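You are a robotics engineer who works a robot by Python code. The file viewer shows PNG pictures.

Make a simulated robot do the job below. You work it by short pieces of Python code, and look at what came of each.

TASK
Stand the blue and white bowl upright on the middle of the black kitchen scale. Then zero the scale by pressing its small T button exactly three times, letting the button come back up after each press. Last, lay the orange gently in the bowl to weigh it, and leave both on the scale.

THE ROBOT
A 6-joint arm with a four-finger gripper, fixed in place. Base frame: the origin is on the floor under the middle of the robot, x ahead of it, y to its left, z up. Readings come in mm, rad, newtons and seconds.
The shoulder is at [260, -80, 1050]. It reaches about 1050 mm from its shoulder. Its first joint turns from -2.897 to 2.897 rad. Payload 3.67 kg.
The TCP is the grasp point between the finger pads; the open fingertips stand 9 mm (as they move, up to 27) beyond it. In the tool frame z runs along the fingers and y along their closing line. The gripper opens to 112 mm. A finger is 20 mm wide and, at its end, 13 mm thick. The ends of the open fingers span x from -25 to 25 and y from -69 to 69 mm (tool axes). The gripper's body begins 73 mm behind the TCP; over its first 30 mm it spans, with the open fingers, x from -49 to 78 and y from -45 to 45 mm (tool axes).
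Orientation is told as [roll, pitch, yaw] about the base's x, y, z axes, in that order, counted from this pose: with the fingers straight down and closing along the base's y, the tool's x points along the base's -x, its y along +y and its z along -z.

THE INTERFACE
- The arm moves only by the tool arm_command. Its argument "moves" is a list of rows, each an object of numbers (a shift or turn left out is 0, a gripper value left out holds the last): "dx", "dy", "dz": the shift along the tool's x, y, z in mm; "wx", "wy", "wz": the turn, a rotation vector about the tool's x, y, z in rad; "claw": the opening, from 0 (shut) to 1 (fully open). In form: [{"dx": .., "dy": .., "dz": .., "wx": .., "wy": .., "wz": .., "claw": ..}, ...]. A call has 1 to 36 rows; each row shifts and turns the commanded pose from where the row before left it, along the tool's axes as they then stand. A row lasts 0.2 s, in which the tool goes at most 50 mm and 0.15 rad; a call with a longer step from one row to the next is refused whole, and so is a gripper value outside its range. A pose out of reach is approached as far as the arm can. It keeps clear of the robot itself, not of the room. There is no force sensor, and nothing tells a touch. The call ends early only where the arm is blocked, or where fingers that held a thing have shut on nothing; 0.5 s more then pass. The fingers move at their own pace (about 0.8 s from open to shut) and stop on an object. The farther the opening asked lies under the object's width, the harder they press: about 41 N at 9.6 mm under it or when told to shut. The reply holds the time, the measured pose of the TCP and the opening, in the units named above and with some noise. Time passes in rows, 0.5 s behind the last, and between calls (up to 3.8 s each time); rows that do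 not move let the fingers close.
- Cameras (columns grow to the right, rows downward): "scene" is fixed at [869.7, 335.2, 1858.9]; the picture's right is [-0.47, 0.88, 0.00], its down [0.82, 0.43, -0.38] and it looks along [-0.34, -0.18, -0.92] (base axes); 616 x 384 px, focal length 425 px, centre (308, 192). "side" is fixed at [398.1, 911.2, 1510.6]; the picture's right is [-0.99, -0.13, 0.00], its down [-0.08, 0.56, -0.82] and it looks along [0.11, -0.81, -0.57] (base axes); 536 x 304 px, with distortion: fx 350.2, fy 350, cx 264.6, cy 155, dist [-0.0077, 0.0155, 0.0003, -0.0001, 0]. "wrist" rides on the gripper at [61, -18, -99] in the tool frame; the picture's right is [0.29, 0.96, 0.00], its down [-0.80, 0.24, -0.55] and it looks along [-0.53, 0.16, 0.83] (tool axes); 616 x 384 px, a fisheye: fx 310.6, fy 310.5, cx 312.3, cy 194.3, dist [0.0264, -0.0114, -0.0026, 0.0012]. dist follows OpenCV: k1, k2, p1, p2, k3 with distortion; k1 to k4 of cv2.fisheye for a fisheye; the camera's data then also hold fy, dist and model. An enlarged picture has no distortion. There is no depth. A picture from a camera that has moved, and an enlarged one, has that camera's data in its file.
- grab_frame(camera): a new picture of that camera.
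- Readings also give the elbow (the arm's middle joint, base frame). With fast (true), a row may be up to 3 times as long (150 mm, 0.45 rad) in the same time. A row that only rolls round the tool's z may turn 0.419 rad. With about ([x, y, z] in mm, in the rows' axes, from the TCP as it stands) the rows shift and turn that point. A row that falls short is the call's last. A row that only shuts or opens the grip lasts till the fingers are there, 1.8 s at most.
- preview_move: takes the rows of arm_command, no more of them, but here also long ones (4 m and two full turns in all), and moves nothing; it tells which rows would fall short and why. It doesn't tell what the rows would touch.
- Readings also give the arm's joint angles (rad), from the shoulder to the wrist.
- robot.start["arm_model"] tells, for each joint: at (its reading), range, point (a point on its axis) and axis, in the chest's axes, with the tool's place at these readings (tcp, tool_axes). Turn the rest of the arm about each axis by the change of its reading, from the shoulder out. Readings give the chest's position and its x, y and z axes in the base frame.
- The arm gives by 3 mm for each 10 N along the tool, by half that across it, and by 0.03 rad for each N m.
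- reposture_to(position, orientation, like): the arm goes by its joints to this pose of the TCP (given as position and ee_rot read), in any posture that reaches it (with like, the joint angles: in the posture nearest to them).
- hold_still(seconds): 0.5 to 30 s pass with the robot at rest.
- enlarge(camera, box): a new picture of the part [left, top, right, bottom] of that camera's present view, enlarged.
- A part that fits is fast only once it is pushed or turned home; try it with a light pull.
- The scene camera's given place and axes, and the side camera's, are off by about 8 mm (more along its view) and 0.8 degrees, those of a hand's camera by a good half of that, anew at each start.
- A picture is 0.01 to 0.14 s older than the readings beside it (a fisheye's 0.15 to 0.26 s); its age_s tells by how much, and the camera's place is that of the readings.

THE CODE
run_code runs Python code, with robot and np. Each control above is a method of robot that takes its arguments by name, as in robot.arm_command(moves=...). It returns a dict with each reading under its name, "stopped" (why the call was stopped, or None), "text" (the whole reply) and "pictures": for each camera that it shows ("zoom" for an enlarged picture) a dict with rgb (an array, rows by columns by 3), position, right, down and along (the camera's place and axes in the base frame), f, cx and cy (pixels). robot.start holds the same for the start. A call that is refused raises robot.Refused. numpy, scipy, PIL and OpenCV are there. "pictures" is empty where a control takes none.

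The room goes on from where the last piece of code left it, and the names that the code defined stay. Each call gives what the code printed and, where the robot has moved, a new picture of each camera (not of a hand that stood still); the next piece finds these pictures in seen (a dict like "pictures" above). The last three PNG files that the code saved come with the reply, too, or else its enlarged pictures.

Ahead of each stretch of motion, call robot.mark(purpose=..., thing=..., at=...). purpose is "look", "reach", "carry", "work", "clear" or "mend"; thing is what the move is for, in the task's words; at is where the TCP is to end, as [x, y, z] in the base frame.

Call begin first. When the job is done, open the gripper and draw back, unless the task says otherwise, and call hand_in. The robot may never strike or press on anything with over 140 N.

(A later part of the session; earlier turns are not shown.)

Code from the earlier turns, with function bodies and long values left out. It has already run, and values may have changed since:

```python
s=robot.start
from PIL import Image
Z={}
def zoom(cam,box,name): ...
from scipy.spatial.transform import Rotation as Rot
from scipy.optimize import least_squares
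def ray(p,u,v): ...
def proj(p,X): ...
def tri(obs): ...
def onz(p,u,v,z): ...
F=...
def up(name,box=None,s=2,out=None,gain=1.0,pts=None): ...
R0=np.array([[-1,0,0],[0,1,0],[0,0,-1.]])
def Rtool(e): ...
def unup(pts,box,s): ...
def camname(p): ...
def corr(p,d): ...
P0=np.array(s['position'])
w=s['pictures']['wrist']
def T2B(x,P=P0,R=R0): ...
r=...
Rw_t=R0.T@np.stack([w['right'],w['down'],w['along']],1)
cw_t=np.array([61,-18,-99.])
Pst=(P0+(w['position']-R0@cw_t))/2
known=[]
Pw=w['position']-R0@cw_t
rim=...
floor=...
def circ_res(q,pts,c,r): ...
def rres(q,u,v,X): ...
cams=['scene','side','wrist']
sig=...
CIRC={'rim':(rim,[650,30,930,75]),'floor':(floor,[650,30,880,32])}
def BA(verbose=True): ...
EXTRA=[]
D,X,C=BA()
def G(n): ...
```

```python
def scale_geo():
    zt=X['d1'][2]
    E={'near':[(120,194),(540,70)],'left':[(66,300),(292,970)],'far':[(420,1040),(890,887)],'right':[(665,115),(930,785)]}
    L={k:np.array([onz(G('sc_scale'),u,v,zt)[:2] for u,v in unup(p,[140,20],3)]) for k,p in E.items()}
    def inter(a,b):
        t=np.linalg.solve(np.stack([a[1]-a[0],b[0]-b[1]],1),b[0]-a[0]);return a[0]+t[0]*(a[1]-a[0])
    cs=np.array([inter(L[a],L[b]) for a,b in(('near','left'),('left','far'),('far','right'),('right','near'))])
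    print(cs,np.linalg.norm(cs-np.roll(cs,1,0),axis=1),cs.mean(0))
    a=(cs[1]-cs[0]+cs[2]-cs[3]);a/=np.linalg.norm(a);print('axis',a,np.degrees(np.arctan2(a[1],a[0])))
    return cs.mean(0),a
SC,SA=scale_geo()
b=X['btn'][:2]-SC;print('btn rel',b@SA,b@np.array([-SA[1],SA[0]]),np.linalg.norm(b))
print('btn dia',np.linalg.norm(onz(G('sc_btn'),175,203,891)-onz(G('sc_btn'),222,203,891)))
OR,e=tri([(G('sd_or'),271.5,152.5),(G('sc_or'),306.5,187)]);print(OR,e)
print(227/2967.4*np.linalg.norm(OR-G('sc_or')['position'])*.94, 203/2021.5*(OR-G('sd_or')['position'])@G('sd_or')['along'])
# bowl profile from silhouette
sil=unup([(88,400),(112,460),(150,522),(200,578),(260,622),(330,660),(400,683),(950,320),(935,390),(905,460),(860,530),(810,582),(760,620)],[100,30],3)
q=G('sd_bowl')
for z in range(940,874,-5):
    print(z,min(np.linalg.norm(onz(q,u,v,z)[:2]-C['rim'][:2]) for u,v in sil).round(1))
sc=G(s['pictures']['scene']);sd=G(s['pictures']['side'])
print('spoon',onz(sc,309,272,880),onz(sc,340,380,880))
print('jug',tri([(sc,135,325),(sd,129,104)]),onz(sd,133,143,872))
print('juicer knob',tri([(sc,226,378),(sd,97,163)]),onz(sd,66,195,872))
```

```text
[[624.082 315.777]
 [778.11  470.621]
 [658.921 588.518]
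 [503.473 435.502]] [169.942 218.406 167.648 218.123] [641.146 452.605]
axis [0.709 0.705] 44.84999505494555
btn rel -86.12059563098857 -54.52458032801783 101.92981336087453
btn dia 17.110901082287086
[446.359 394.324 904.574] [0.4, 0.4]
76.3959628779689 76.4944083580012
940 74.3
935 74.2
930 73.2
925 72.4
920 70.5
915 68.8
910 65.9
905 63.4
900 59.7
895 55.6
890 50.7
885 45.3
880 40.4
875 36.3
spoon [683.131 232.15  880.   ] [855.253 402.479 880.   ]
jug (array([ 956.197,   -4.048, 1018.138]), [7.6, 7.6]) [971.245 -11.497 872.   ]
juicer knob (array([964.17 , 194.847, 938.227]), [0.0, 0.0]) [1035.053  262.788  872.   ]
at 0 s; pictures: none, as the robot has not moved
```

```python
from scipy.spatial.transform import Slerp
from scipy.interpolate import CubicSpline
print('jug spout',tri([(sc,176,326),(sd,126,112)]),onz(sc,176,326,1015))
CMD={'P':Pst.copy(),'R':R0.copy(),'claw':1.0}
LOG=[]
def mkrows(poses):
    P,R=CMD['P'].copy(),CMD['R'].copy();rows=[]
    for p,r,c in poses:
        d=R.T@(p-P);wv=Rot.from_matrix(R.T@r).as_rotvec()
        row=dict(zip(('dx','dy','dz','wx','wy','wz'),[round(float(a),5) for a in list(d)+list(wv)]))
        if c is not None: row['claw']=float(c)
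        rows.append(row);P,R=p,r
    return rows
def bez(pts,t):
    pts=[np.array(p,float) for p in pts]
    while len(pts)>1: pts=[a*(1-t)+b*t for a,b in zip(pts,pts[1:])]
    return pts[0]
def path(ctrl,R1=None,claw=None,v=42,n=None,rs=(0,1),cs=(0,1),P=None,R=None,c0=None):
    P=CMD['P'] if P is None else P;R=CMD['R'] if R is None else R;c0=CMD['claw'] if c0 is None else c0
    R1=R if R1 is None else R1
    ts=np.linspace(0,1,400);B=np.array([bez([P]+list(ctrl),t) for t in ts])
    L=np.r_[0,np.cumsum(np.linalg.norm(np.diff(B,axis=0),axis=1))]
    ang=np.linalg.norm(Rot.from_matrix(R.T@R1).as_rotvec())
    if n is None: n=int(np.ceil(max(1.5*L[-1]/v,1.5*ang/(rs[1]-rs[0])/.13,2)))
    sl=Slerp([0,1],Rot.from_matrix([R,R1]));out=[]
    for i in range(1,n+1):
        t=i/n;e=t*t*(3-2*t)
        p=np.array([np.interp(e*L[-1],L,B[:,k]) for k in range(3)])
        fr=float(np.clip((e-rs[0])/(rs[1]-rs[0]),0,1));fc=float(np.clip((e-cs[0])/(cs[1]-cs[0]),0,1))
        out.append((p,sl(fr).as_matrix(),None if claw is None or fc==0 else c0+(claw-c0)*fc))
    return out
def go(poses):
    r=robot.arm_command(moves=mkrows(poses))
    CMD['P'],CMD['R']=poses[-1][0].copy(),poses[-1][1].copy()
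    for _,_,c in poses:
        if c is not None: CMD['claw']=c
    e=np.array(r['position'])-CMD['P'];er=Rot.from_matrix(Rtool(r['ee_rot'])@CMD['R'].T).as_rotvec()
    LOG.append((CMD['P'].copy(),CMD['R'].copy(),r))
    print('stopped',r['stopped'],'t',r['time_s'],'pos',r['position'],'rot',r['ee_rot'],'open',r['opening'],'err',e,er,'q',r['joint angles'])
    return r
def Rof(roll,pitch,yaw): return Rtool(np.radians([roll,pitch,yaw]))
YAW=-15
def grasp_pose():
    u=Rot.from_euler('z',YAW,degrees=True).apply([0,1,0])
    return C['rim'][:3]-70.6*u+np.array([0,0,-2.7]),Rof(17,0,YAW)
Pg,Rg=grasp_pose();Ppre=Pg-75*Rg[:,2]
pl=path([Ppre-130*Rg[:,2]+np.array([-60,-30,0]),Ppre],Rg,claw=.42,rs=(0,.9),cs=(.2,.9))
print(Pg,Ppre,len(pl))
print(robot.preview_move(moves=mkrows(pl))['text'])
u=Rot.from_euler('z',YAW,degrees=True).apply([0,1,0])
Pp=np.r_[SC,955]-70.6*u
print(robot.preview_move(moves=mkrows([(Ppre,Rg,None),(Pg,Rg,None),(Pg+[0,0,80],Rg,None),(Pp+[0,0,60],Rg,None),(Pp,Rg,None),(X['btn']+[0,0,27],Rof(15,10,YAW),None),(OR+[0,0,120],Rof(0,0,0),None),(OR,Rof(0,0,0),None)]))['text'])
```

```text
jug spout (array([ 920.832,   73.824, 1034.538]), [4.4, 4.4]) [ 925.618   70.493 1015.   ]
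[784.938  28.826 937.339] [ 779.263    7.645 1009.062] 15
every row is in reach
every row is in reach
at 0 s; pictures: scene, wrist, side
```

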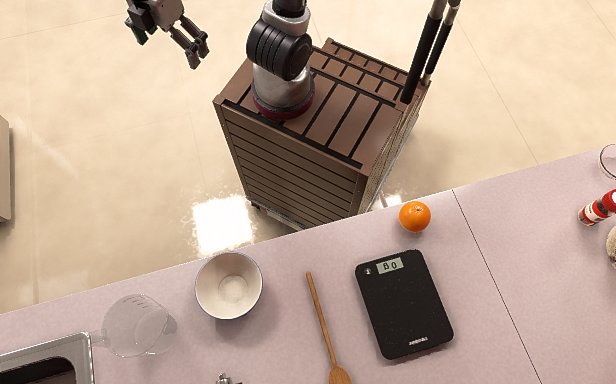

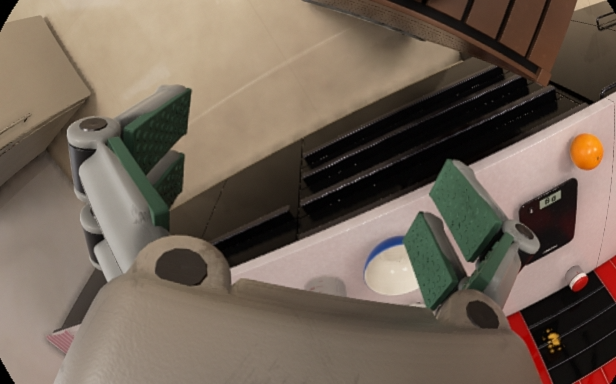

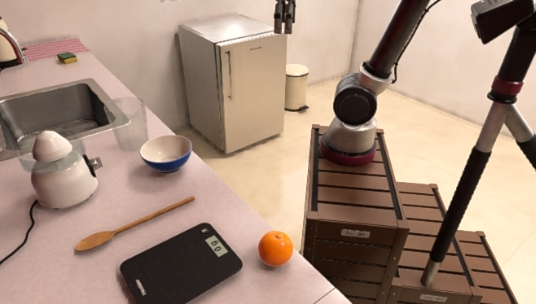

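```python
def zoom(cam,box,name,save=True):
    p=robot.enlarge(camera=cam,box=[int(round(b)) for b in box])['pictures']['zoom']; Z[name]=p
    if save: Image.fromarray(p['rgb']).save(name+'.png')
    return p
def zat(cam,Xp,wpx,name,save=True):
    base=s['pictures'][cam] if cam!='wrist' else robot.grab_frame(camera='wrist')['pictures']['wrist']
    u,v=proj(G(base),np.array(Xp,float))[0];H,W=base['rgb'].shape[:2]
    h=wpx*(H/W if cam!='wrist' else 1)
    l=np.clip(u-wpx/2,0,W-wpx);t=np.clip(v-h/2,0,H-h)
    return zoom(cam,[l,t,l+wpx,t+h],name,save)
robot.mark(purpose='reach',thing='blue and white bowl',at=Pg.round(1).tolist())
r=go(pl)
p=zat('scene',Ppre,110,'sc_g1');p=zat('side',Ppre-[0,0,30],100,'sd_g1');p=zat('wrist',C['rim'][:3],300,'wr_g1')
print(p['position'],CMD['R'].T@(p['position']-CMD['P']),Rtool(r['ee_rot']).T@(p['position']-r['position']))
```

```text
stopped None t 4.2 pos [776.1, 8.4, 1010.0] rot [0.295, 0.002, -0.263] open 47.4 err [-3.163  0.755  0.938] [-0.001  0.002 -0.001] q [-0.176, 0.33, 0.0, 1.845, 0.353, 0.871, 0.223]
[ 707.2  -20.8 1101.1] [  62.245  -17.202 -101.503] [  59.122  -17.665 -100.457]
at 4 s; pictures: scene, wrist, side, sc_g1.png, sd_g1.png, wr_g1.png
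```

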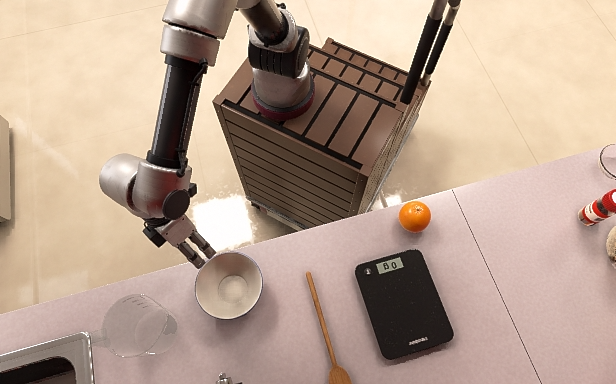

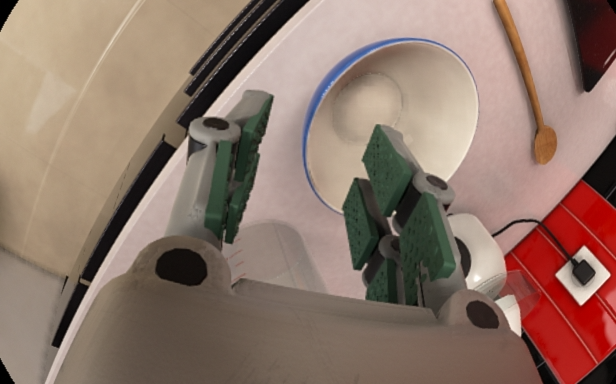

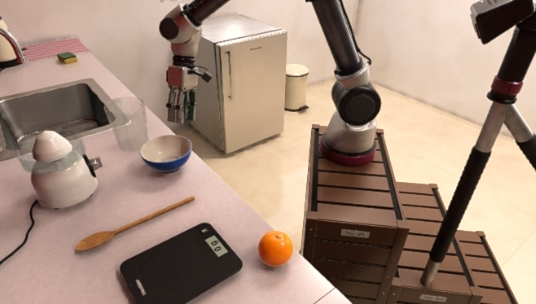

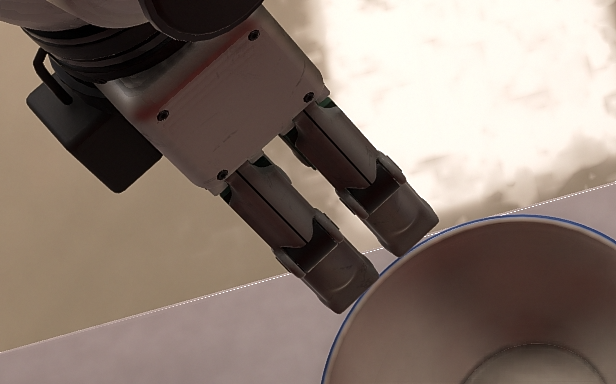

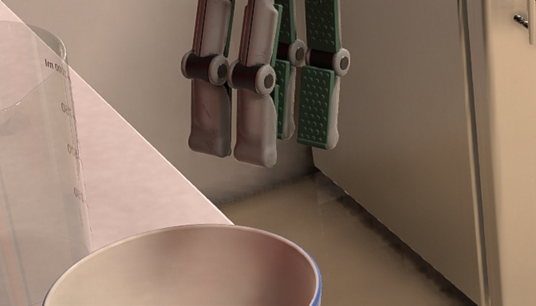

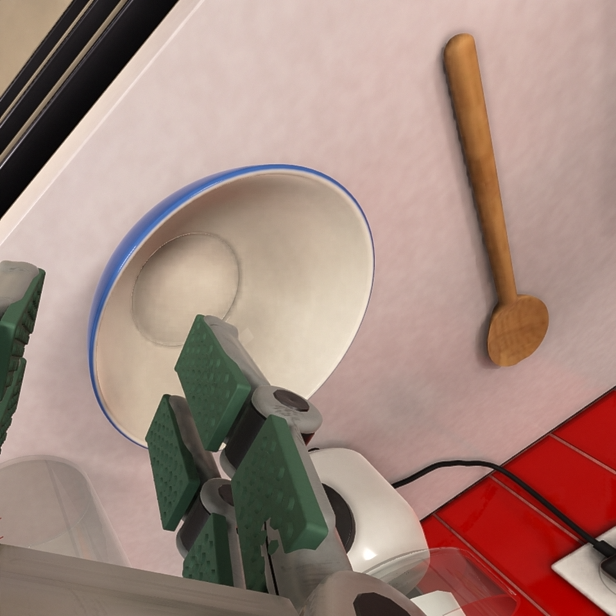

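```python
th=np.linspace(0,2*np.pi,90)
def circ(c,r): return np.array(c[:3])+r*np.stack([np.cos(th),np.sin(th),0*th],1)
pts=np.vstack([proj(G('wr_g1'),circ(C[k],C[k][3])) for k in('rim','floor')])
up('wr_g1',[70,140,400,470],3,'a.png',1,pts)
up('sc_g1',[100,0,460,330],3,'b.png',1.8)
up('sd_g1',[160,20,380,190],5,'c.png',1.8)
```

```text
at 4 s; pictures: a.png, b.png, c.png
```

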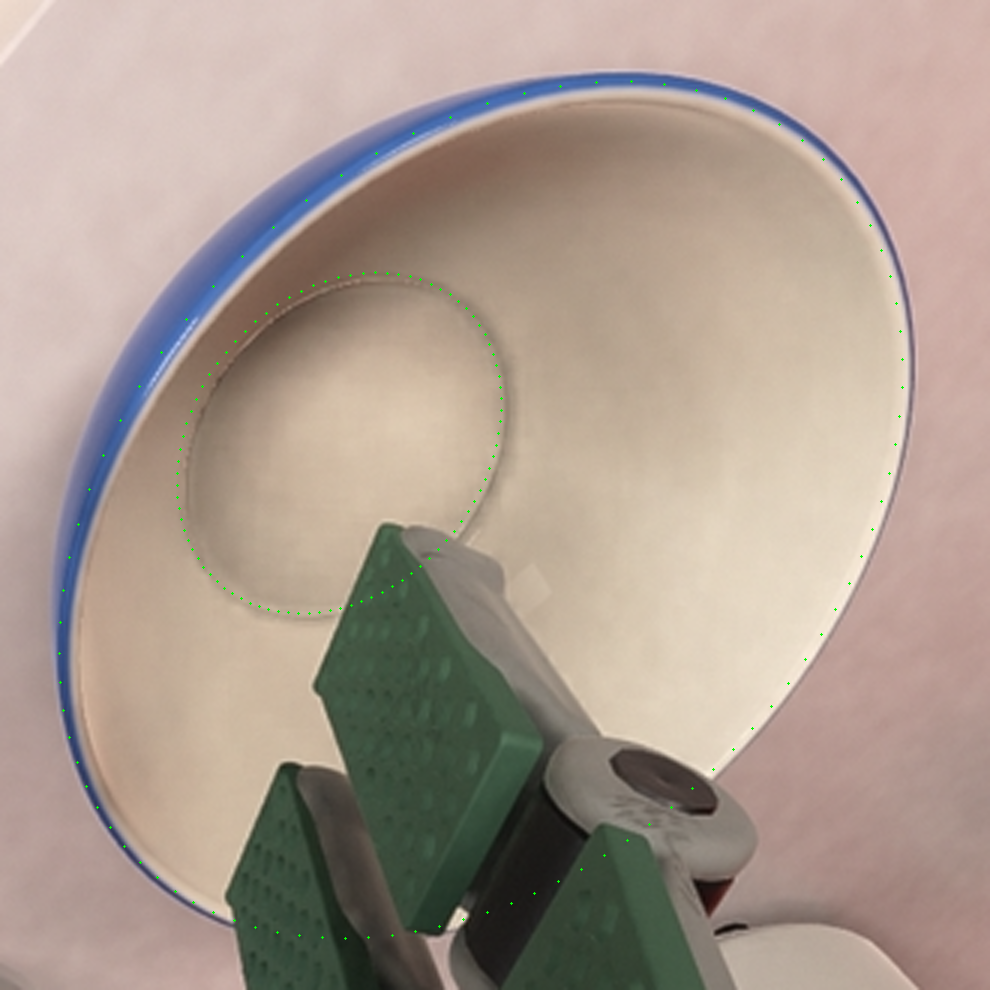

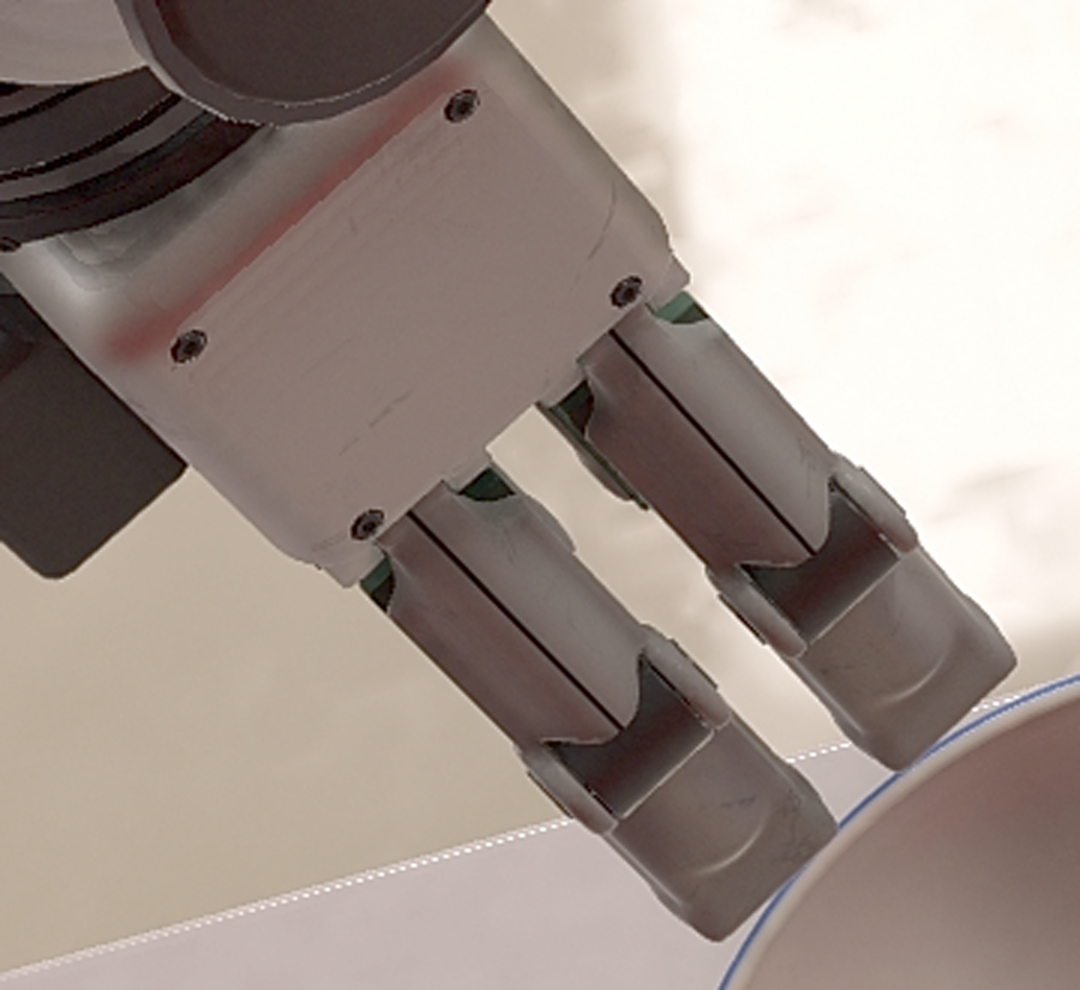

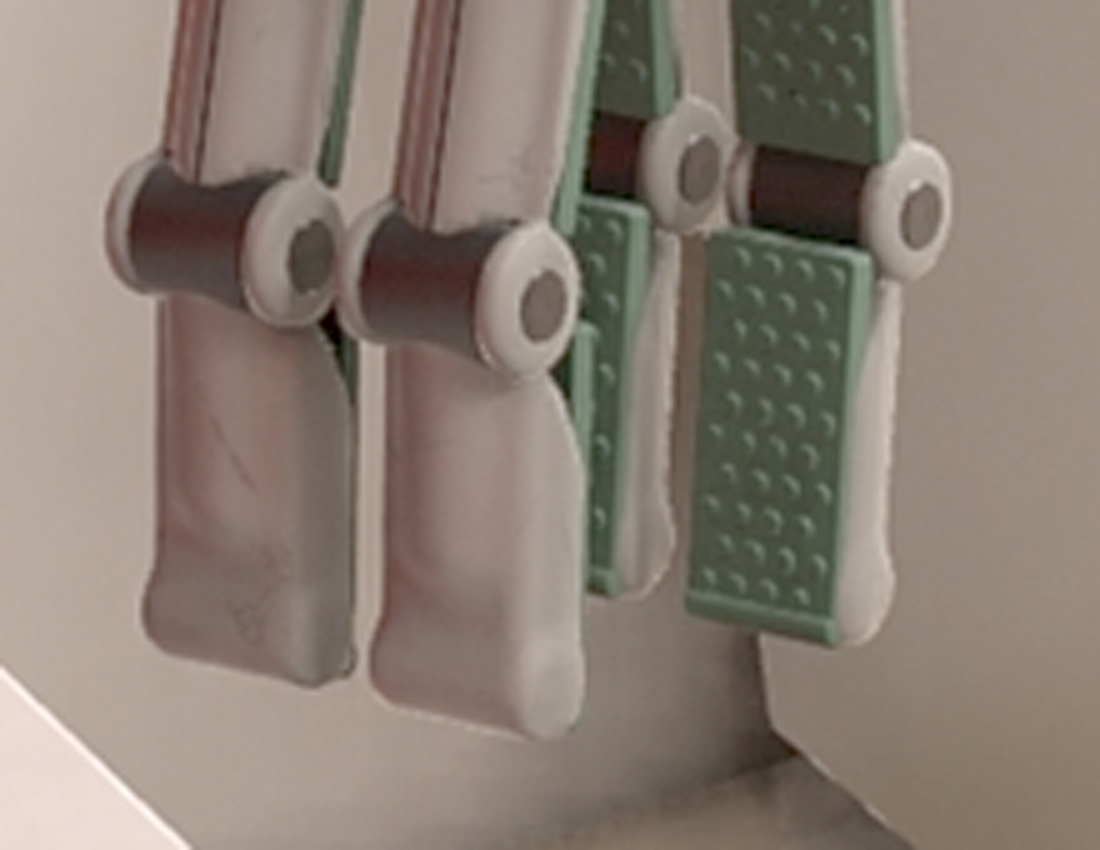

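```python
rim['wr_g1']=unup([(72,650),(82,550),(112,470),(160,390),(230,290),(310,210),(400,155),(500,110),(620,86),(730,104),(820,160),(880,240),(908,350),(900,470),(862,580),(800,680),(730,762),(220,915),(150,865),(95,785)],[70,140],3)
floor['wr_g1']=unup([(186,490),(200,415),(240,350),(300,302),(380,280),(450,296),(495,350),(506,420),(490,495),(300,616),(240,600),(200,560)],[70,140],3)
D,X,C=BA(False)
OFFS=[P0-Pst,Pw-Pst]
def addoff(r):
    OFFS.append(np.array(r['position'])-CMD['P'])
    OFFS.append(robot.grab_frame(camera='wrist')['pictures']['wrist']['position']-CMD['R']@cw_t-CMD['P'])
    print('offs',OFFS[-2],OFFS[-1],'mean',np.mean(OFFS,0))
    return np.mean(OFFS,0)
OFF=addoff(r)
Pg,Rg=grasp_pose();print(Pg)
assert np.linalg.norm(Pg-[785,28.8,937.3])<5
robot.mark(purpose='reach',thing='blue and white bowl',at=Pg.round(1).tolist())
pl=path([Pg-OFF],Rg,claw=.25,n=5,cs=(.3,1))
pl+=[(pl[-1][0],Rg,0.0)]
r=go(pl)
p=zat('scene',C['rim'][:3],110,'sc_g2');p=zat('side',C['rim'][:3]-[0,0,15],90,'sd_g2');p=zat('wrist',Pg,360,'wr_g2')
```

```text
scene [  2.194  -4.792 -21.262   0.007  -0.008  -0.012] +- [3.984 4.238 2.183 0.004 0.004 0.002]
side [-0.578  1.286  4.929  0.001 -0.004 -0.004] +- [2.764 3.511 3.475 0.003 0.003 0.002]
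wrist [-0.121  2.064 -8.074  0.002 -0.     0.009] +- [0.457 0.408 0.746 0.001 0.002 0.002]
btn [619.235 356.079 890.819] +- [0.965 1.542 1.762]
d1 [593.658 365.313 889.341] +- [0.976 1.579 1.784]
d2 [610.58  382.552 889.4  ] +- [1.002 1.614 1.788]
d3 [567.952 424.861 889.404] +- [1.066 1.749 1.808]
d4 [551.142 407.749 889.319] +- [1.045 1.716 1.804]
stem [443.027 395.782 940.454] +- [1.1   1.764 1.8  ]
logo [704.804 520.128 889.409] +- [1.501 2.173 1.816]
rim [804.635  99.022 940.064  73.259] +- [0.718 0.826 1.223 0.276]
floor [804.552  99.076 881.338  34.114] +- [0.742 0.836 1.467 0.231]
offs [-3.163  0.755  0.938] [-1.194  0.352  2.627] mean [-1.089  0.277  0.891]
[786.363  30.828 937.364]
stopped None t 6.0 pos [785.1, 29.8, 936.5] rot [0.304, 0.0, -0.262] open 14.9 err [-2.352 -0.751  0.027] [ 0.007 -0.002 -0.   ] q [-0.209, 0.452, 0.0, 1.876, 0.419, 0.717, 0.168]
at 6 s; pictures: scene, wrist, side, sc_g2.png, sd_g2.png, wr_g2.png
```

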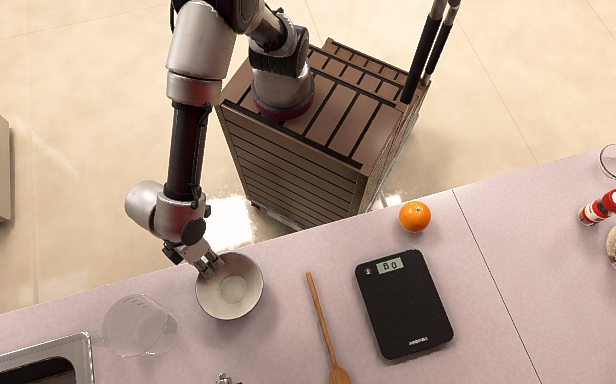

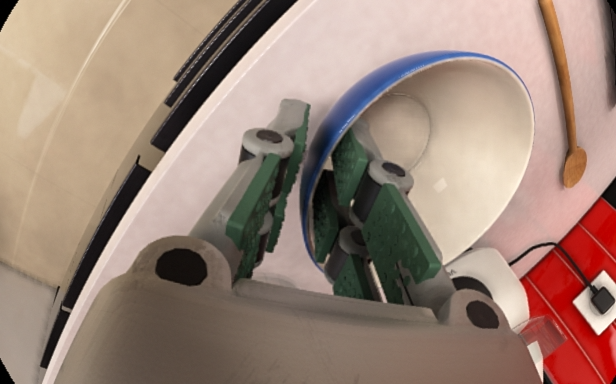

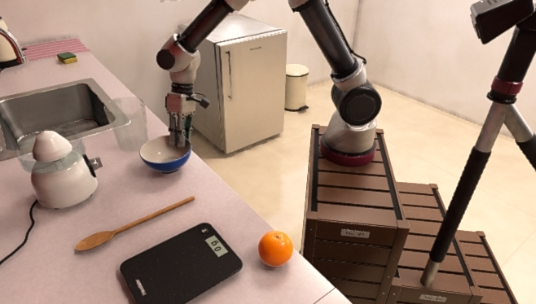

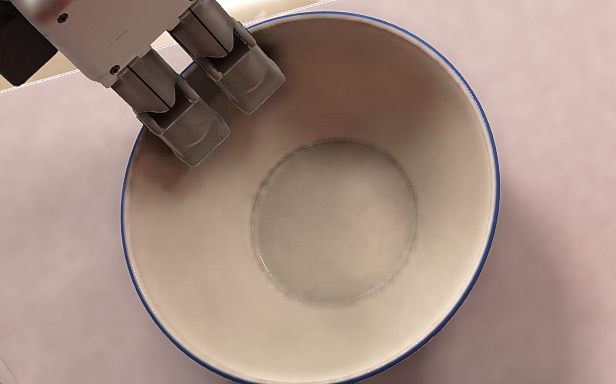

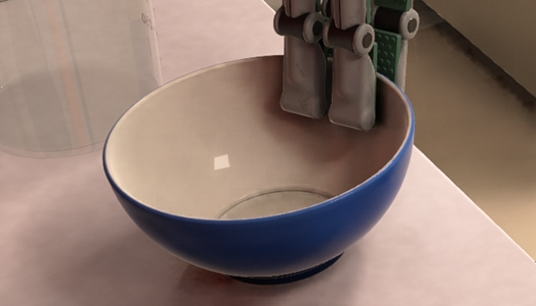

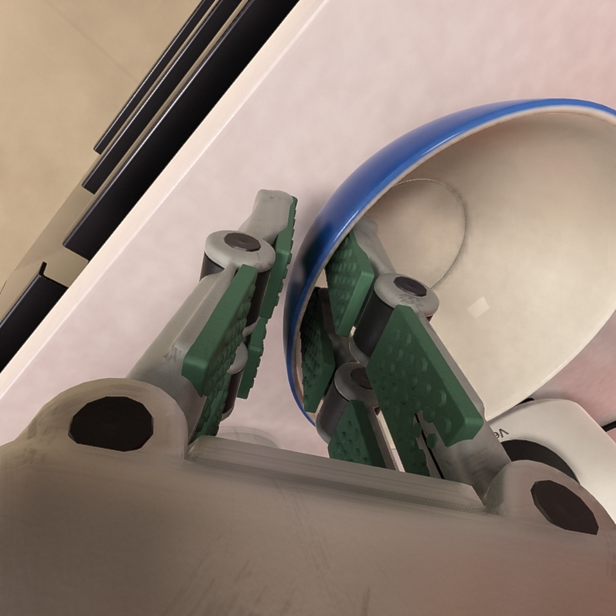

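```python
r=robot.hold_still(seconds=0.5);print(r['text'])
p=zat('scene',C['rim'][:3],125,'sc_g2');p=zat('side',C['rim'][:3]-[0,0,15],90,'sd_g2');p=zat('wrist',C['rim'][:3],330,'wr_g2')
OFF=addoff(r)
```

```text
time_s: 6.5
position: [784.9, 30.0, 936.8]
ee_rot: [0.302, 0.0, -0.262]
opening: 14.9
joint angles: [-0.209, 0.45, 0.0, 1.878, 0.415, 0.716, 0.171]
elbow: [474.1, -33.4, 1415.1]
chest position: [262.2, -0.5, 1049.1]
chest axes: [[1.0, 0.0, -0.0017], [0.0, 1.0, 0.0001], [0.0017, -0.0001, 1.0]]
offs [-2.552 -0.551  0.327] [-2.984 -1.453  0.116] mean [-1.649 -0.15   0.668]
at 7 s; pictures: scene, wrist, side, sc_g2.png, sd_g2.png, wr_g2.png
```

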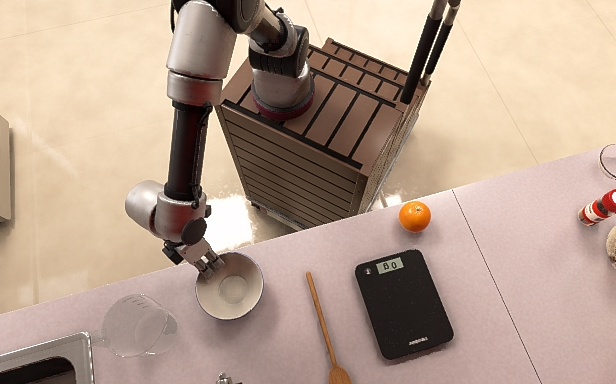

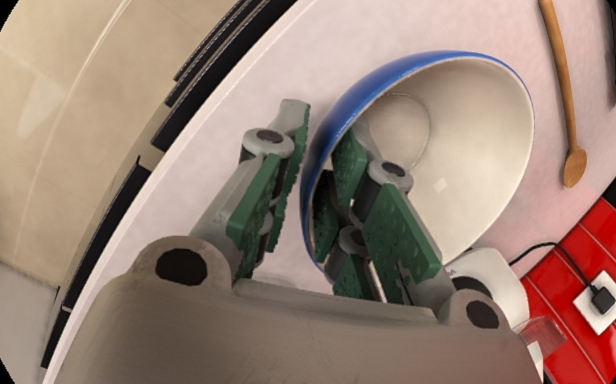

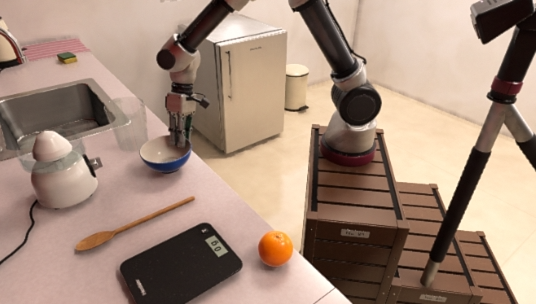

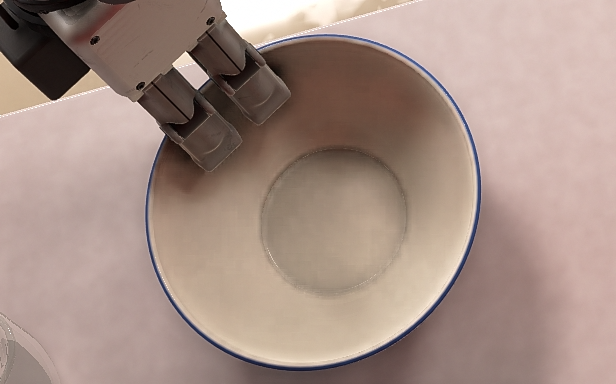

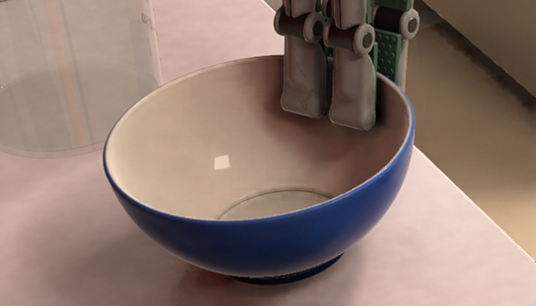

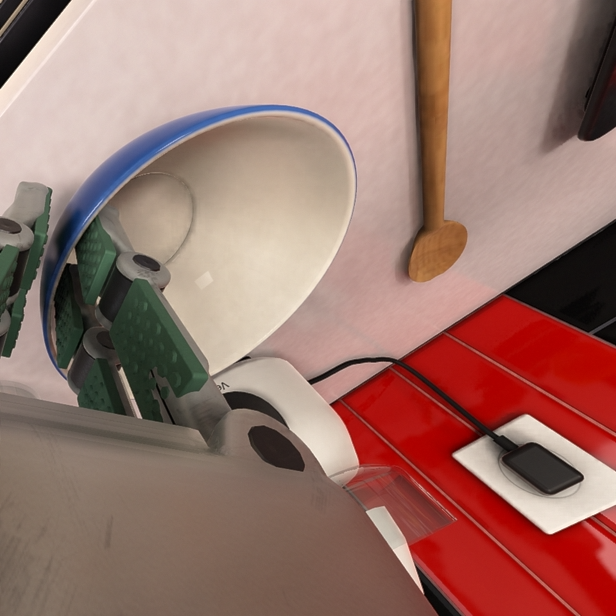

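```python
p=zoom('wrist',[230,85,410,285],'wr_g3')
Pn=p['position']-Rtool(r['ee_rot'])@cw_t;Rn=Rtool(r['ee_rot'])
tp=np.array([Pn+Rn@np.array([x,y,z]) for x in(25,5,-5,-25) for y in(-7.5,7.5) for z in(26.5,-12)])
pts=np.vstack([proj(G('wr_g3'),circ(C[k],C[k][3])) for k in('rim','floor')]+[proj(G('wr_g3'),tp)])
up('wr_g3',None,2,'a.png',1.5,pts)
for n,o in(('sc_g2','b.png'),('sd_g2','c.png')):
    pts=np.vstack([proj(G(n),circ(C[k],C[k][3])) for k in('rim','floor')]+[proj(G(n),tp)])
    up(n,None,2,o,1.5,pts)
```

```text
at 7 s; pictures: a.png, b.png, c.png
```

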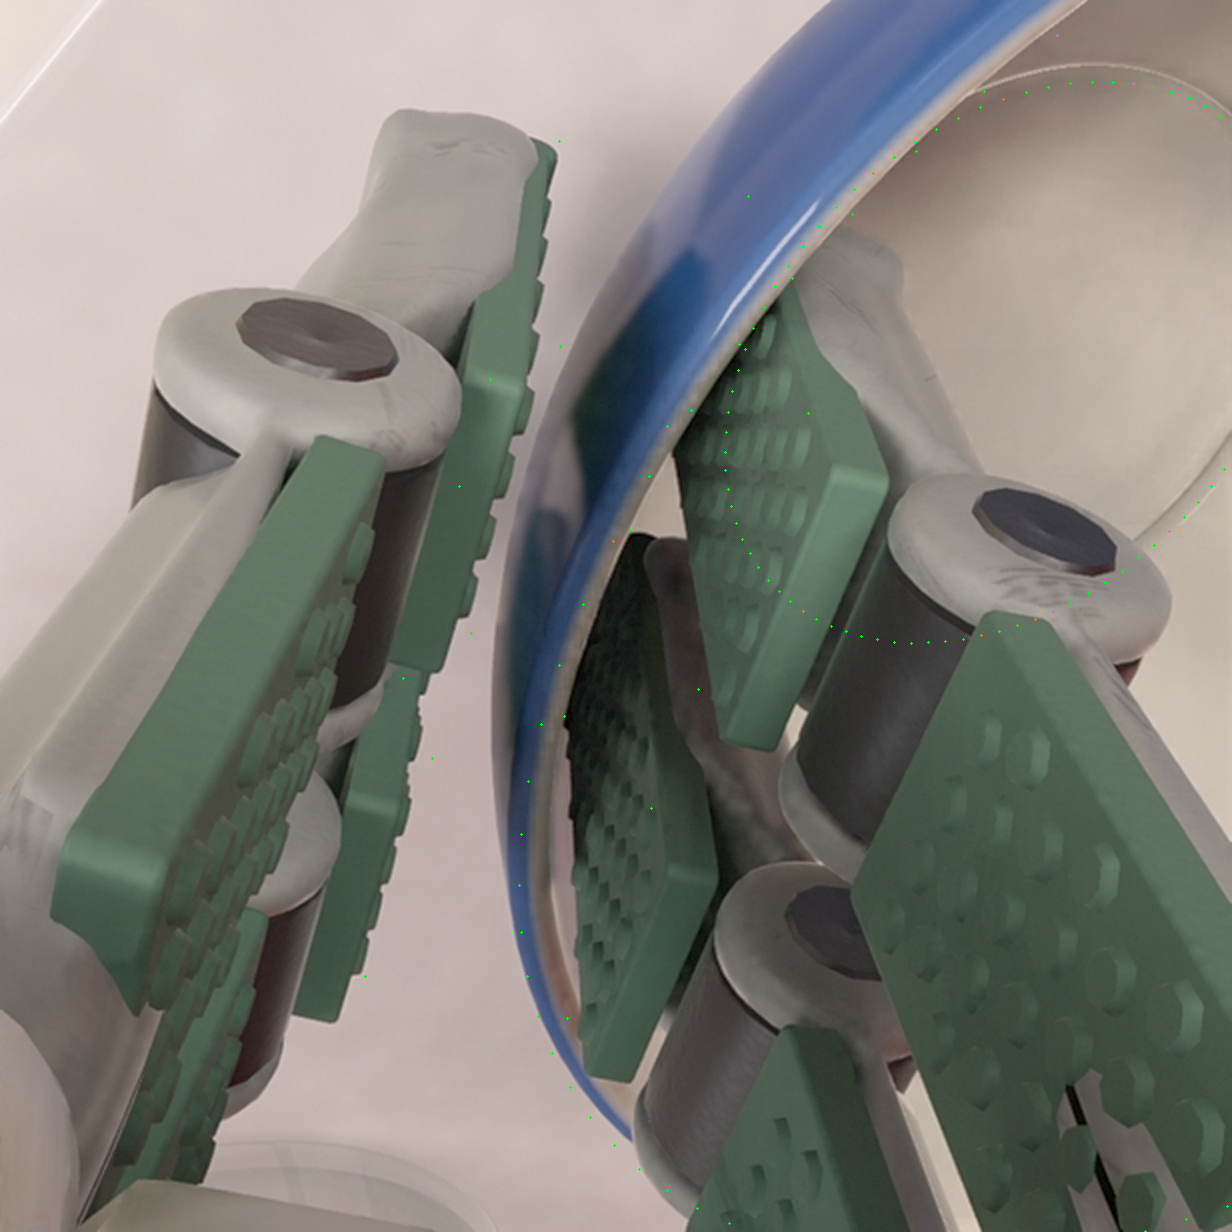

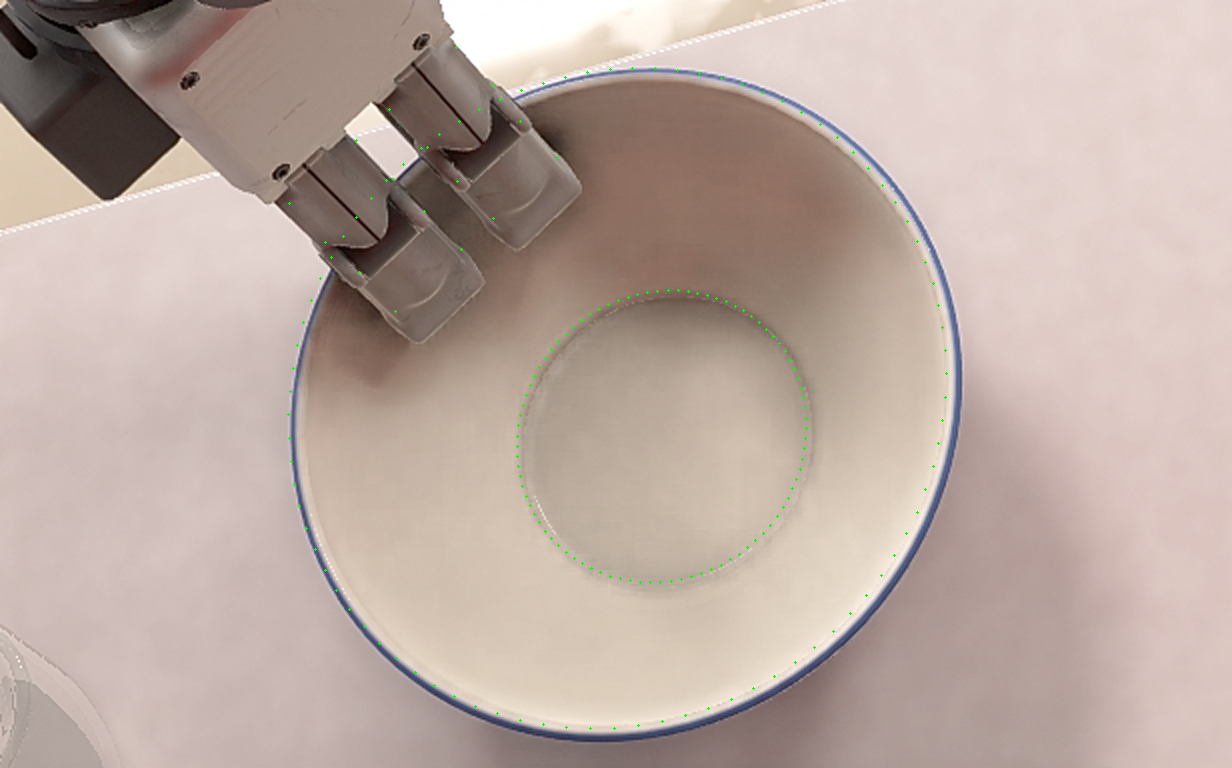

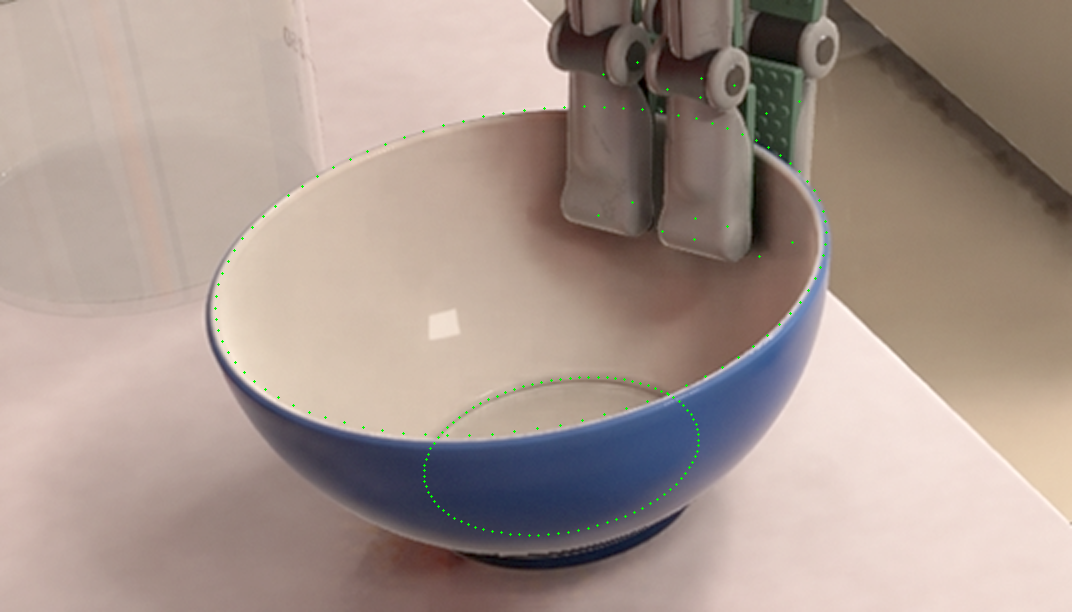

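```python
SC,SA=scale_geo()
u=Rot.from_euler('z',YAW,degrees=True).apply([0,1,0])
Pgrasp=CMD['P'].copy()
Pp=np.r_[SC,Pgrasp[2]+17.5]-73*u
robot.mark(purpose='carry',thing='blue and white bowl',at=Pp.round(1).tolist())
r=go(path([Pgrasp+[-1,3,28]],n=3))
Bc=C['rim'][:3]+[0,4,28]
p=zat('scene',Bc,130,'sc_g4');p=zat('side',Bc-[0,0,25],100,'sd_g4');p=zat('wrist',Bc,330,'wr_g4')
```

```text
[[624.824 318.506]
 [779.313 474.01 ]
 [659.601 592.326]
 [503.719 438.614]] [170.565 219.199 168.314 218.922] [641.864 455.864]
axis [0.708 0.706] 44.893287403555476
stopped None t 7.7 pos [783.2, 34.3, 965.4] rot [0.296, 0.004, -0.26] open 14.9 err [-3.252  0.749  0.927] [0.    0.004 0.002] q [-0.223, 0.407, 0.0, 1.861, 0.377, 0.771, 0.225]
at 8 s; pictures: scene, wrist, side, sc_g4.png, sd_g4.png, wr_g4.png
```

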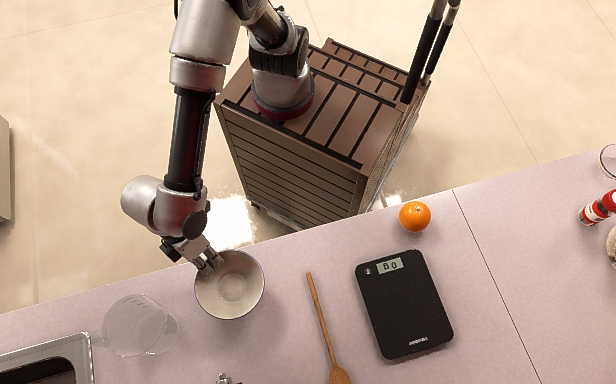

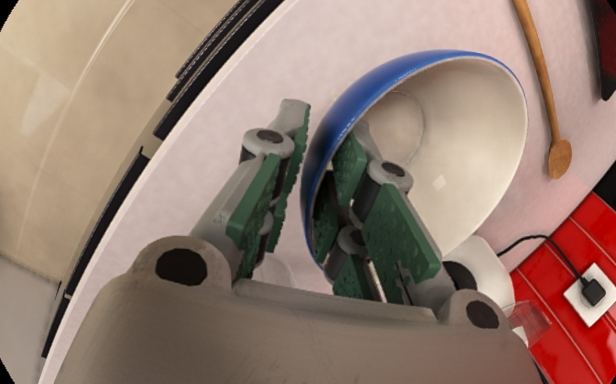

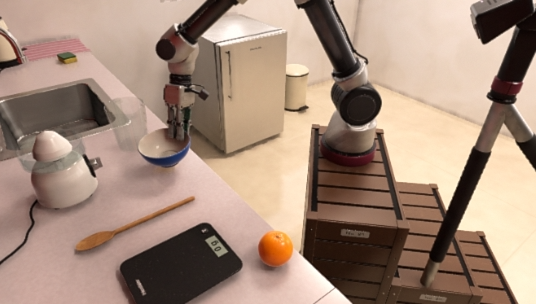

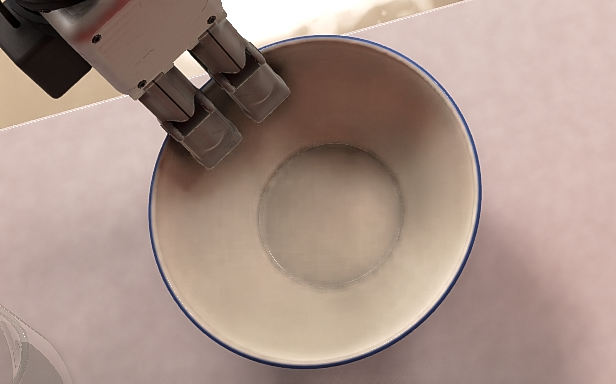

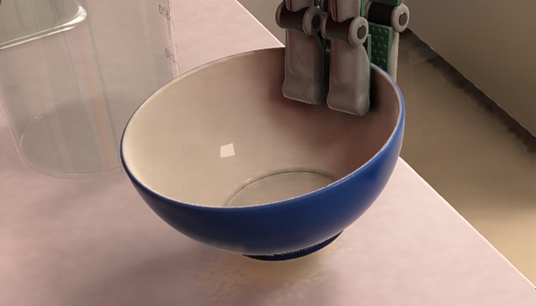

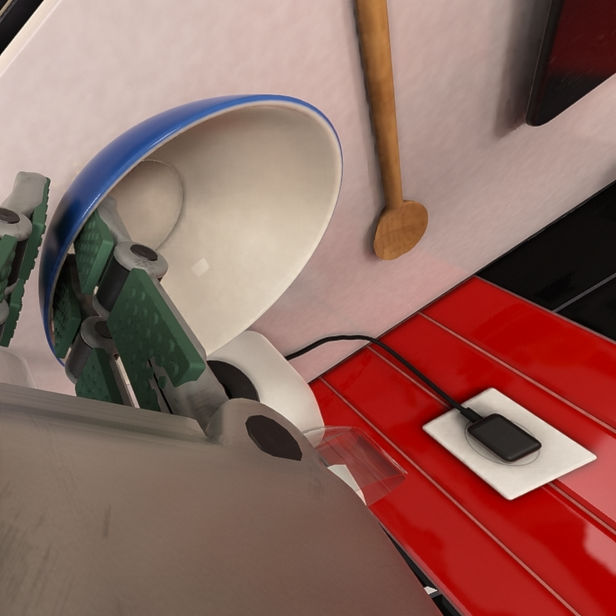

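```python
from scipy.ndimage import map_coordinates,gaussian_filter1d
def rimpts(x,r=None,h=0):
    R=Rot.from_rotvec([x[3],x[4],0]).as_matrix()
    return x[:3]+(np.stack([np.cos(th),np.sin(th),0*th],1)*(r or C['rim'][3])+[0,0,h])@R.T
def fitbowl(names,x0,show=True):
    x=np.array(x0,float)
    for W in (16,8,4,3):
        obs=[]
        for n in names:
            q=G(n);im=q['rgb'].astype(float);ch=(im[...,2]-im[...,0])/(im.sum(2)+60)
            uv=proj(q,rimpts(x));t=np.gradient(uv,axis=0);nn=np.stack([t[:,1],-t[:,0]],1);nn/=np.linalg.norm(nn,axis=1)[:,None]
            nn*=np.sign(((uv-uv.mean(0))*nn).sum(1))[:,None]
            ss=np.arange(-W-3,W+3.01,.25);I=[];Pt=[]
            for i in range(len(uv)-1):
                S=uv[i]+ss[:,None]*nn[i]
                if S.min()<0 or S[:,0].max()>im.shape[1]-1 or S[:,1].max()>im.shape[0]-1: continue
                pr=map_coordinates(ch,[S[:,1],S[:,0]],order=1);g=gaussian_filter1d(pr,3,order=1)
                k=12+np.argmax(g[12:-12]);px=im[int(round(S[k+5,1])),int(round(S[k+5,0]))]
                if g[k]>.006 and px[2]>px[1]: I.append(i);Pt.append(S[k])
            obs.append((q,I,np.array(Pt),nn[I]))
        def res(x): return np.concatenate([((proj(q,rimpts(x))[I]-Pt)*N).sum(1)*((x[:3]-q['position'])@q['along'])/q['f'] for q,I,Pt,N in obs])
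        rr=least_squares(res,x,loss='soft_l1',f_scale=.4,x_scale=[1,1,1,.01,.01]);x=rr.x
    print(names,x[:3],'tilt deg',np.degrees(x[3:]),'n',[len(o[1]) for o in obs],'med',np.median(abs(rr.fun)).round(2))
    if show:
        for n,o in zip(names,'abc'):
            up(n,None,2,o+'.png',1.2,np.vstack([proj(G(n),rimpts(x)),proj(G(n),rimpts(x,34.1,-58.7)),proj(G(n),rimpts(x,34.1,-68))]))
    return x
xb0=fitbowl(['sc_bowl','sd_bowl','wr_g1'],np.r_[C['rim'][:3],0,0],False)
xb2=fitbowl(['sc_g2','sd_g2','wr_g2'],np.r_[C['rim'][:3],0,0],False)
xb4=fitbowl(['sc_g4','sd_g4'],np.r_[Bc-[0,0,3],-.04,0.01],False)
xb4=fitbowl(['sc_g4','sd_g4','wr_g4'],xb4)
OFF=addoff(r)
```

```text
['sc_bowl', 'sd_bowl', 'wr_g1'] [804.655  99.145 939.545] tilt deg [ 0.417 -0.165] n [89, 49, 47] med 0.13
['sc_g2', 'sd_g2', 'wr_g2'] [804.577 100.698 937.827] tilt deg [1.027 0.46 ] n [79, 53, 40] med 0.47
['sc_g4', 'sd_g4'] [803.859 106.028 964.75 ] tilt deg [-3.615  0.72 ] n [79, 52] med 0.13
['sc_g4', 'sd_g4', 'wr_g4'] [803.703 105.516 962.822] tilt deg [-2.334  1.591] n [79, 53, 22] med 0.29
offs [-3.252  0.749  0.927] [-4.084 -0.053  0.816] mean [-2.154 -0.025  0.719]
at 8 s; pictures: a.png, b.png, c.png
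```

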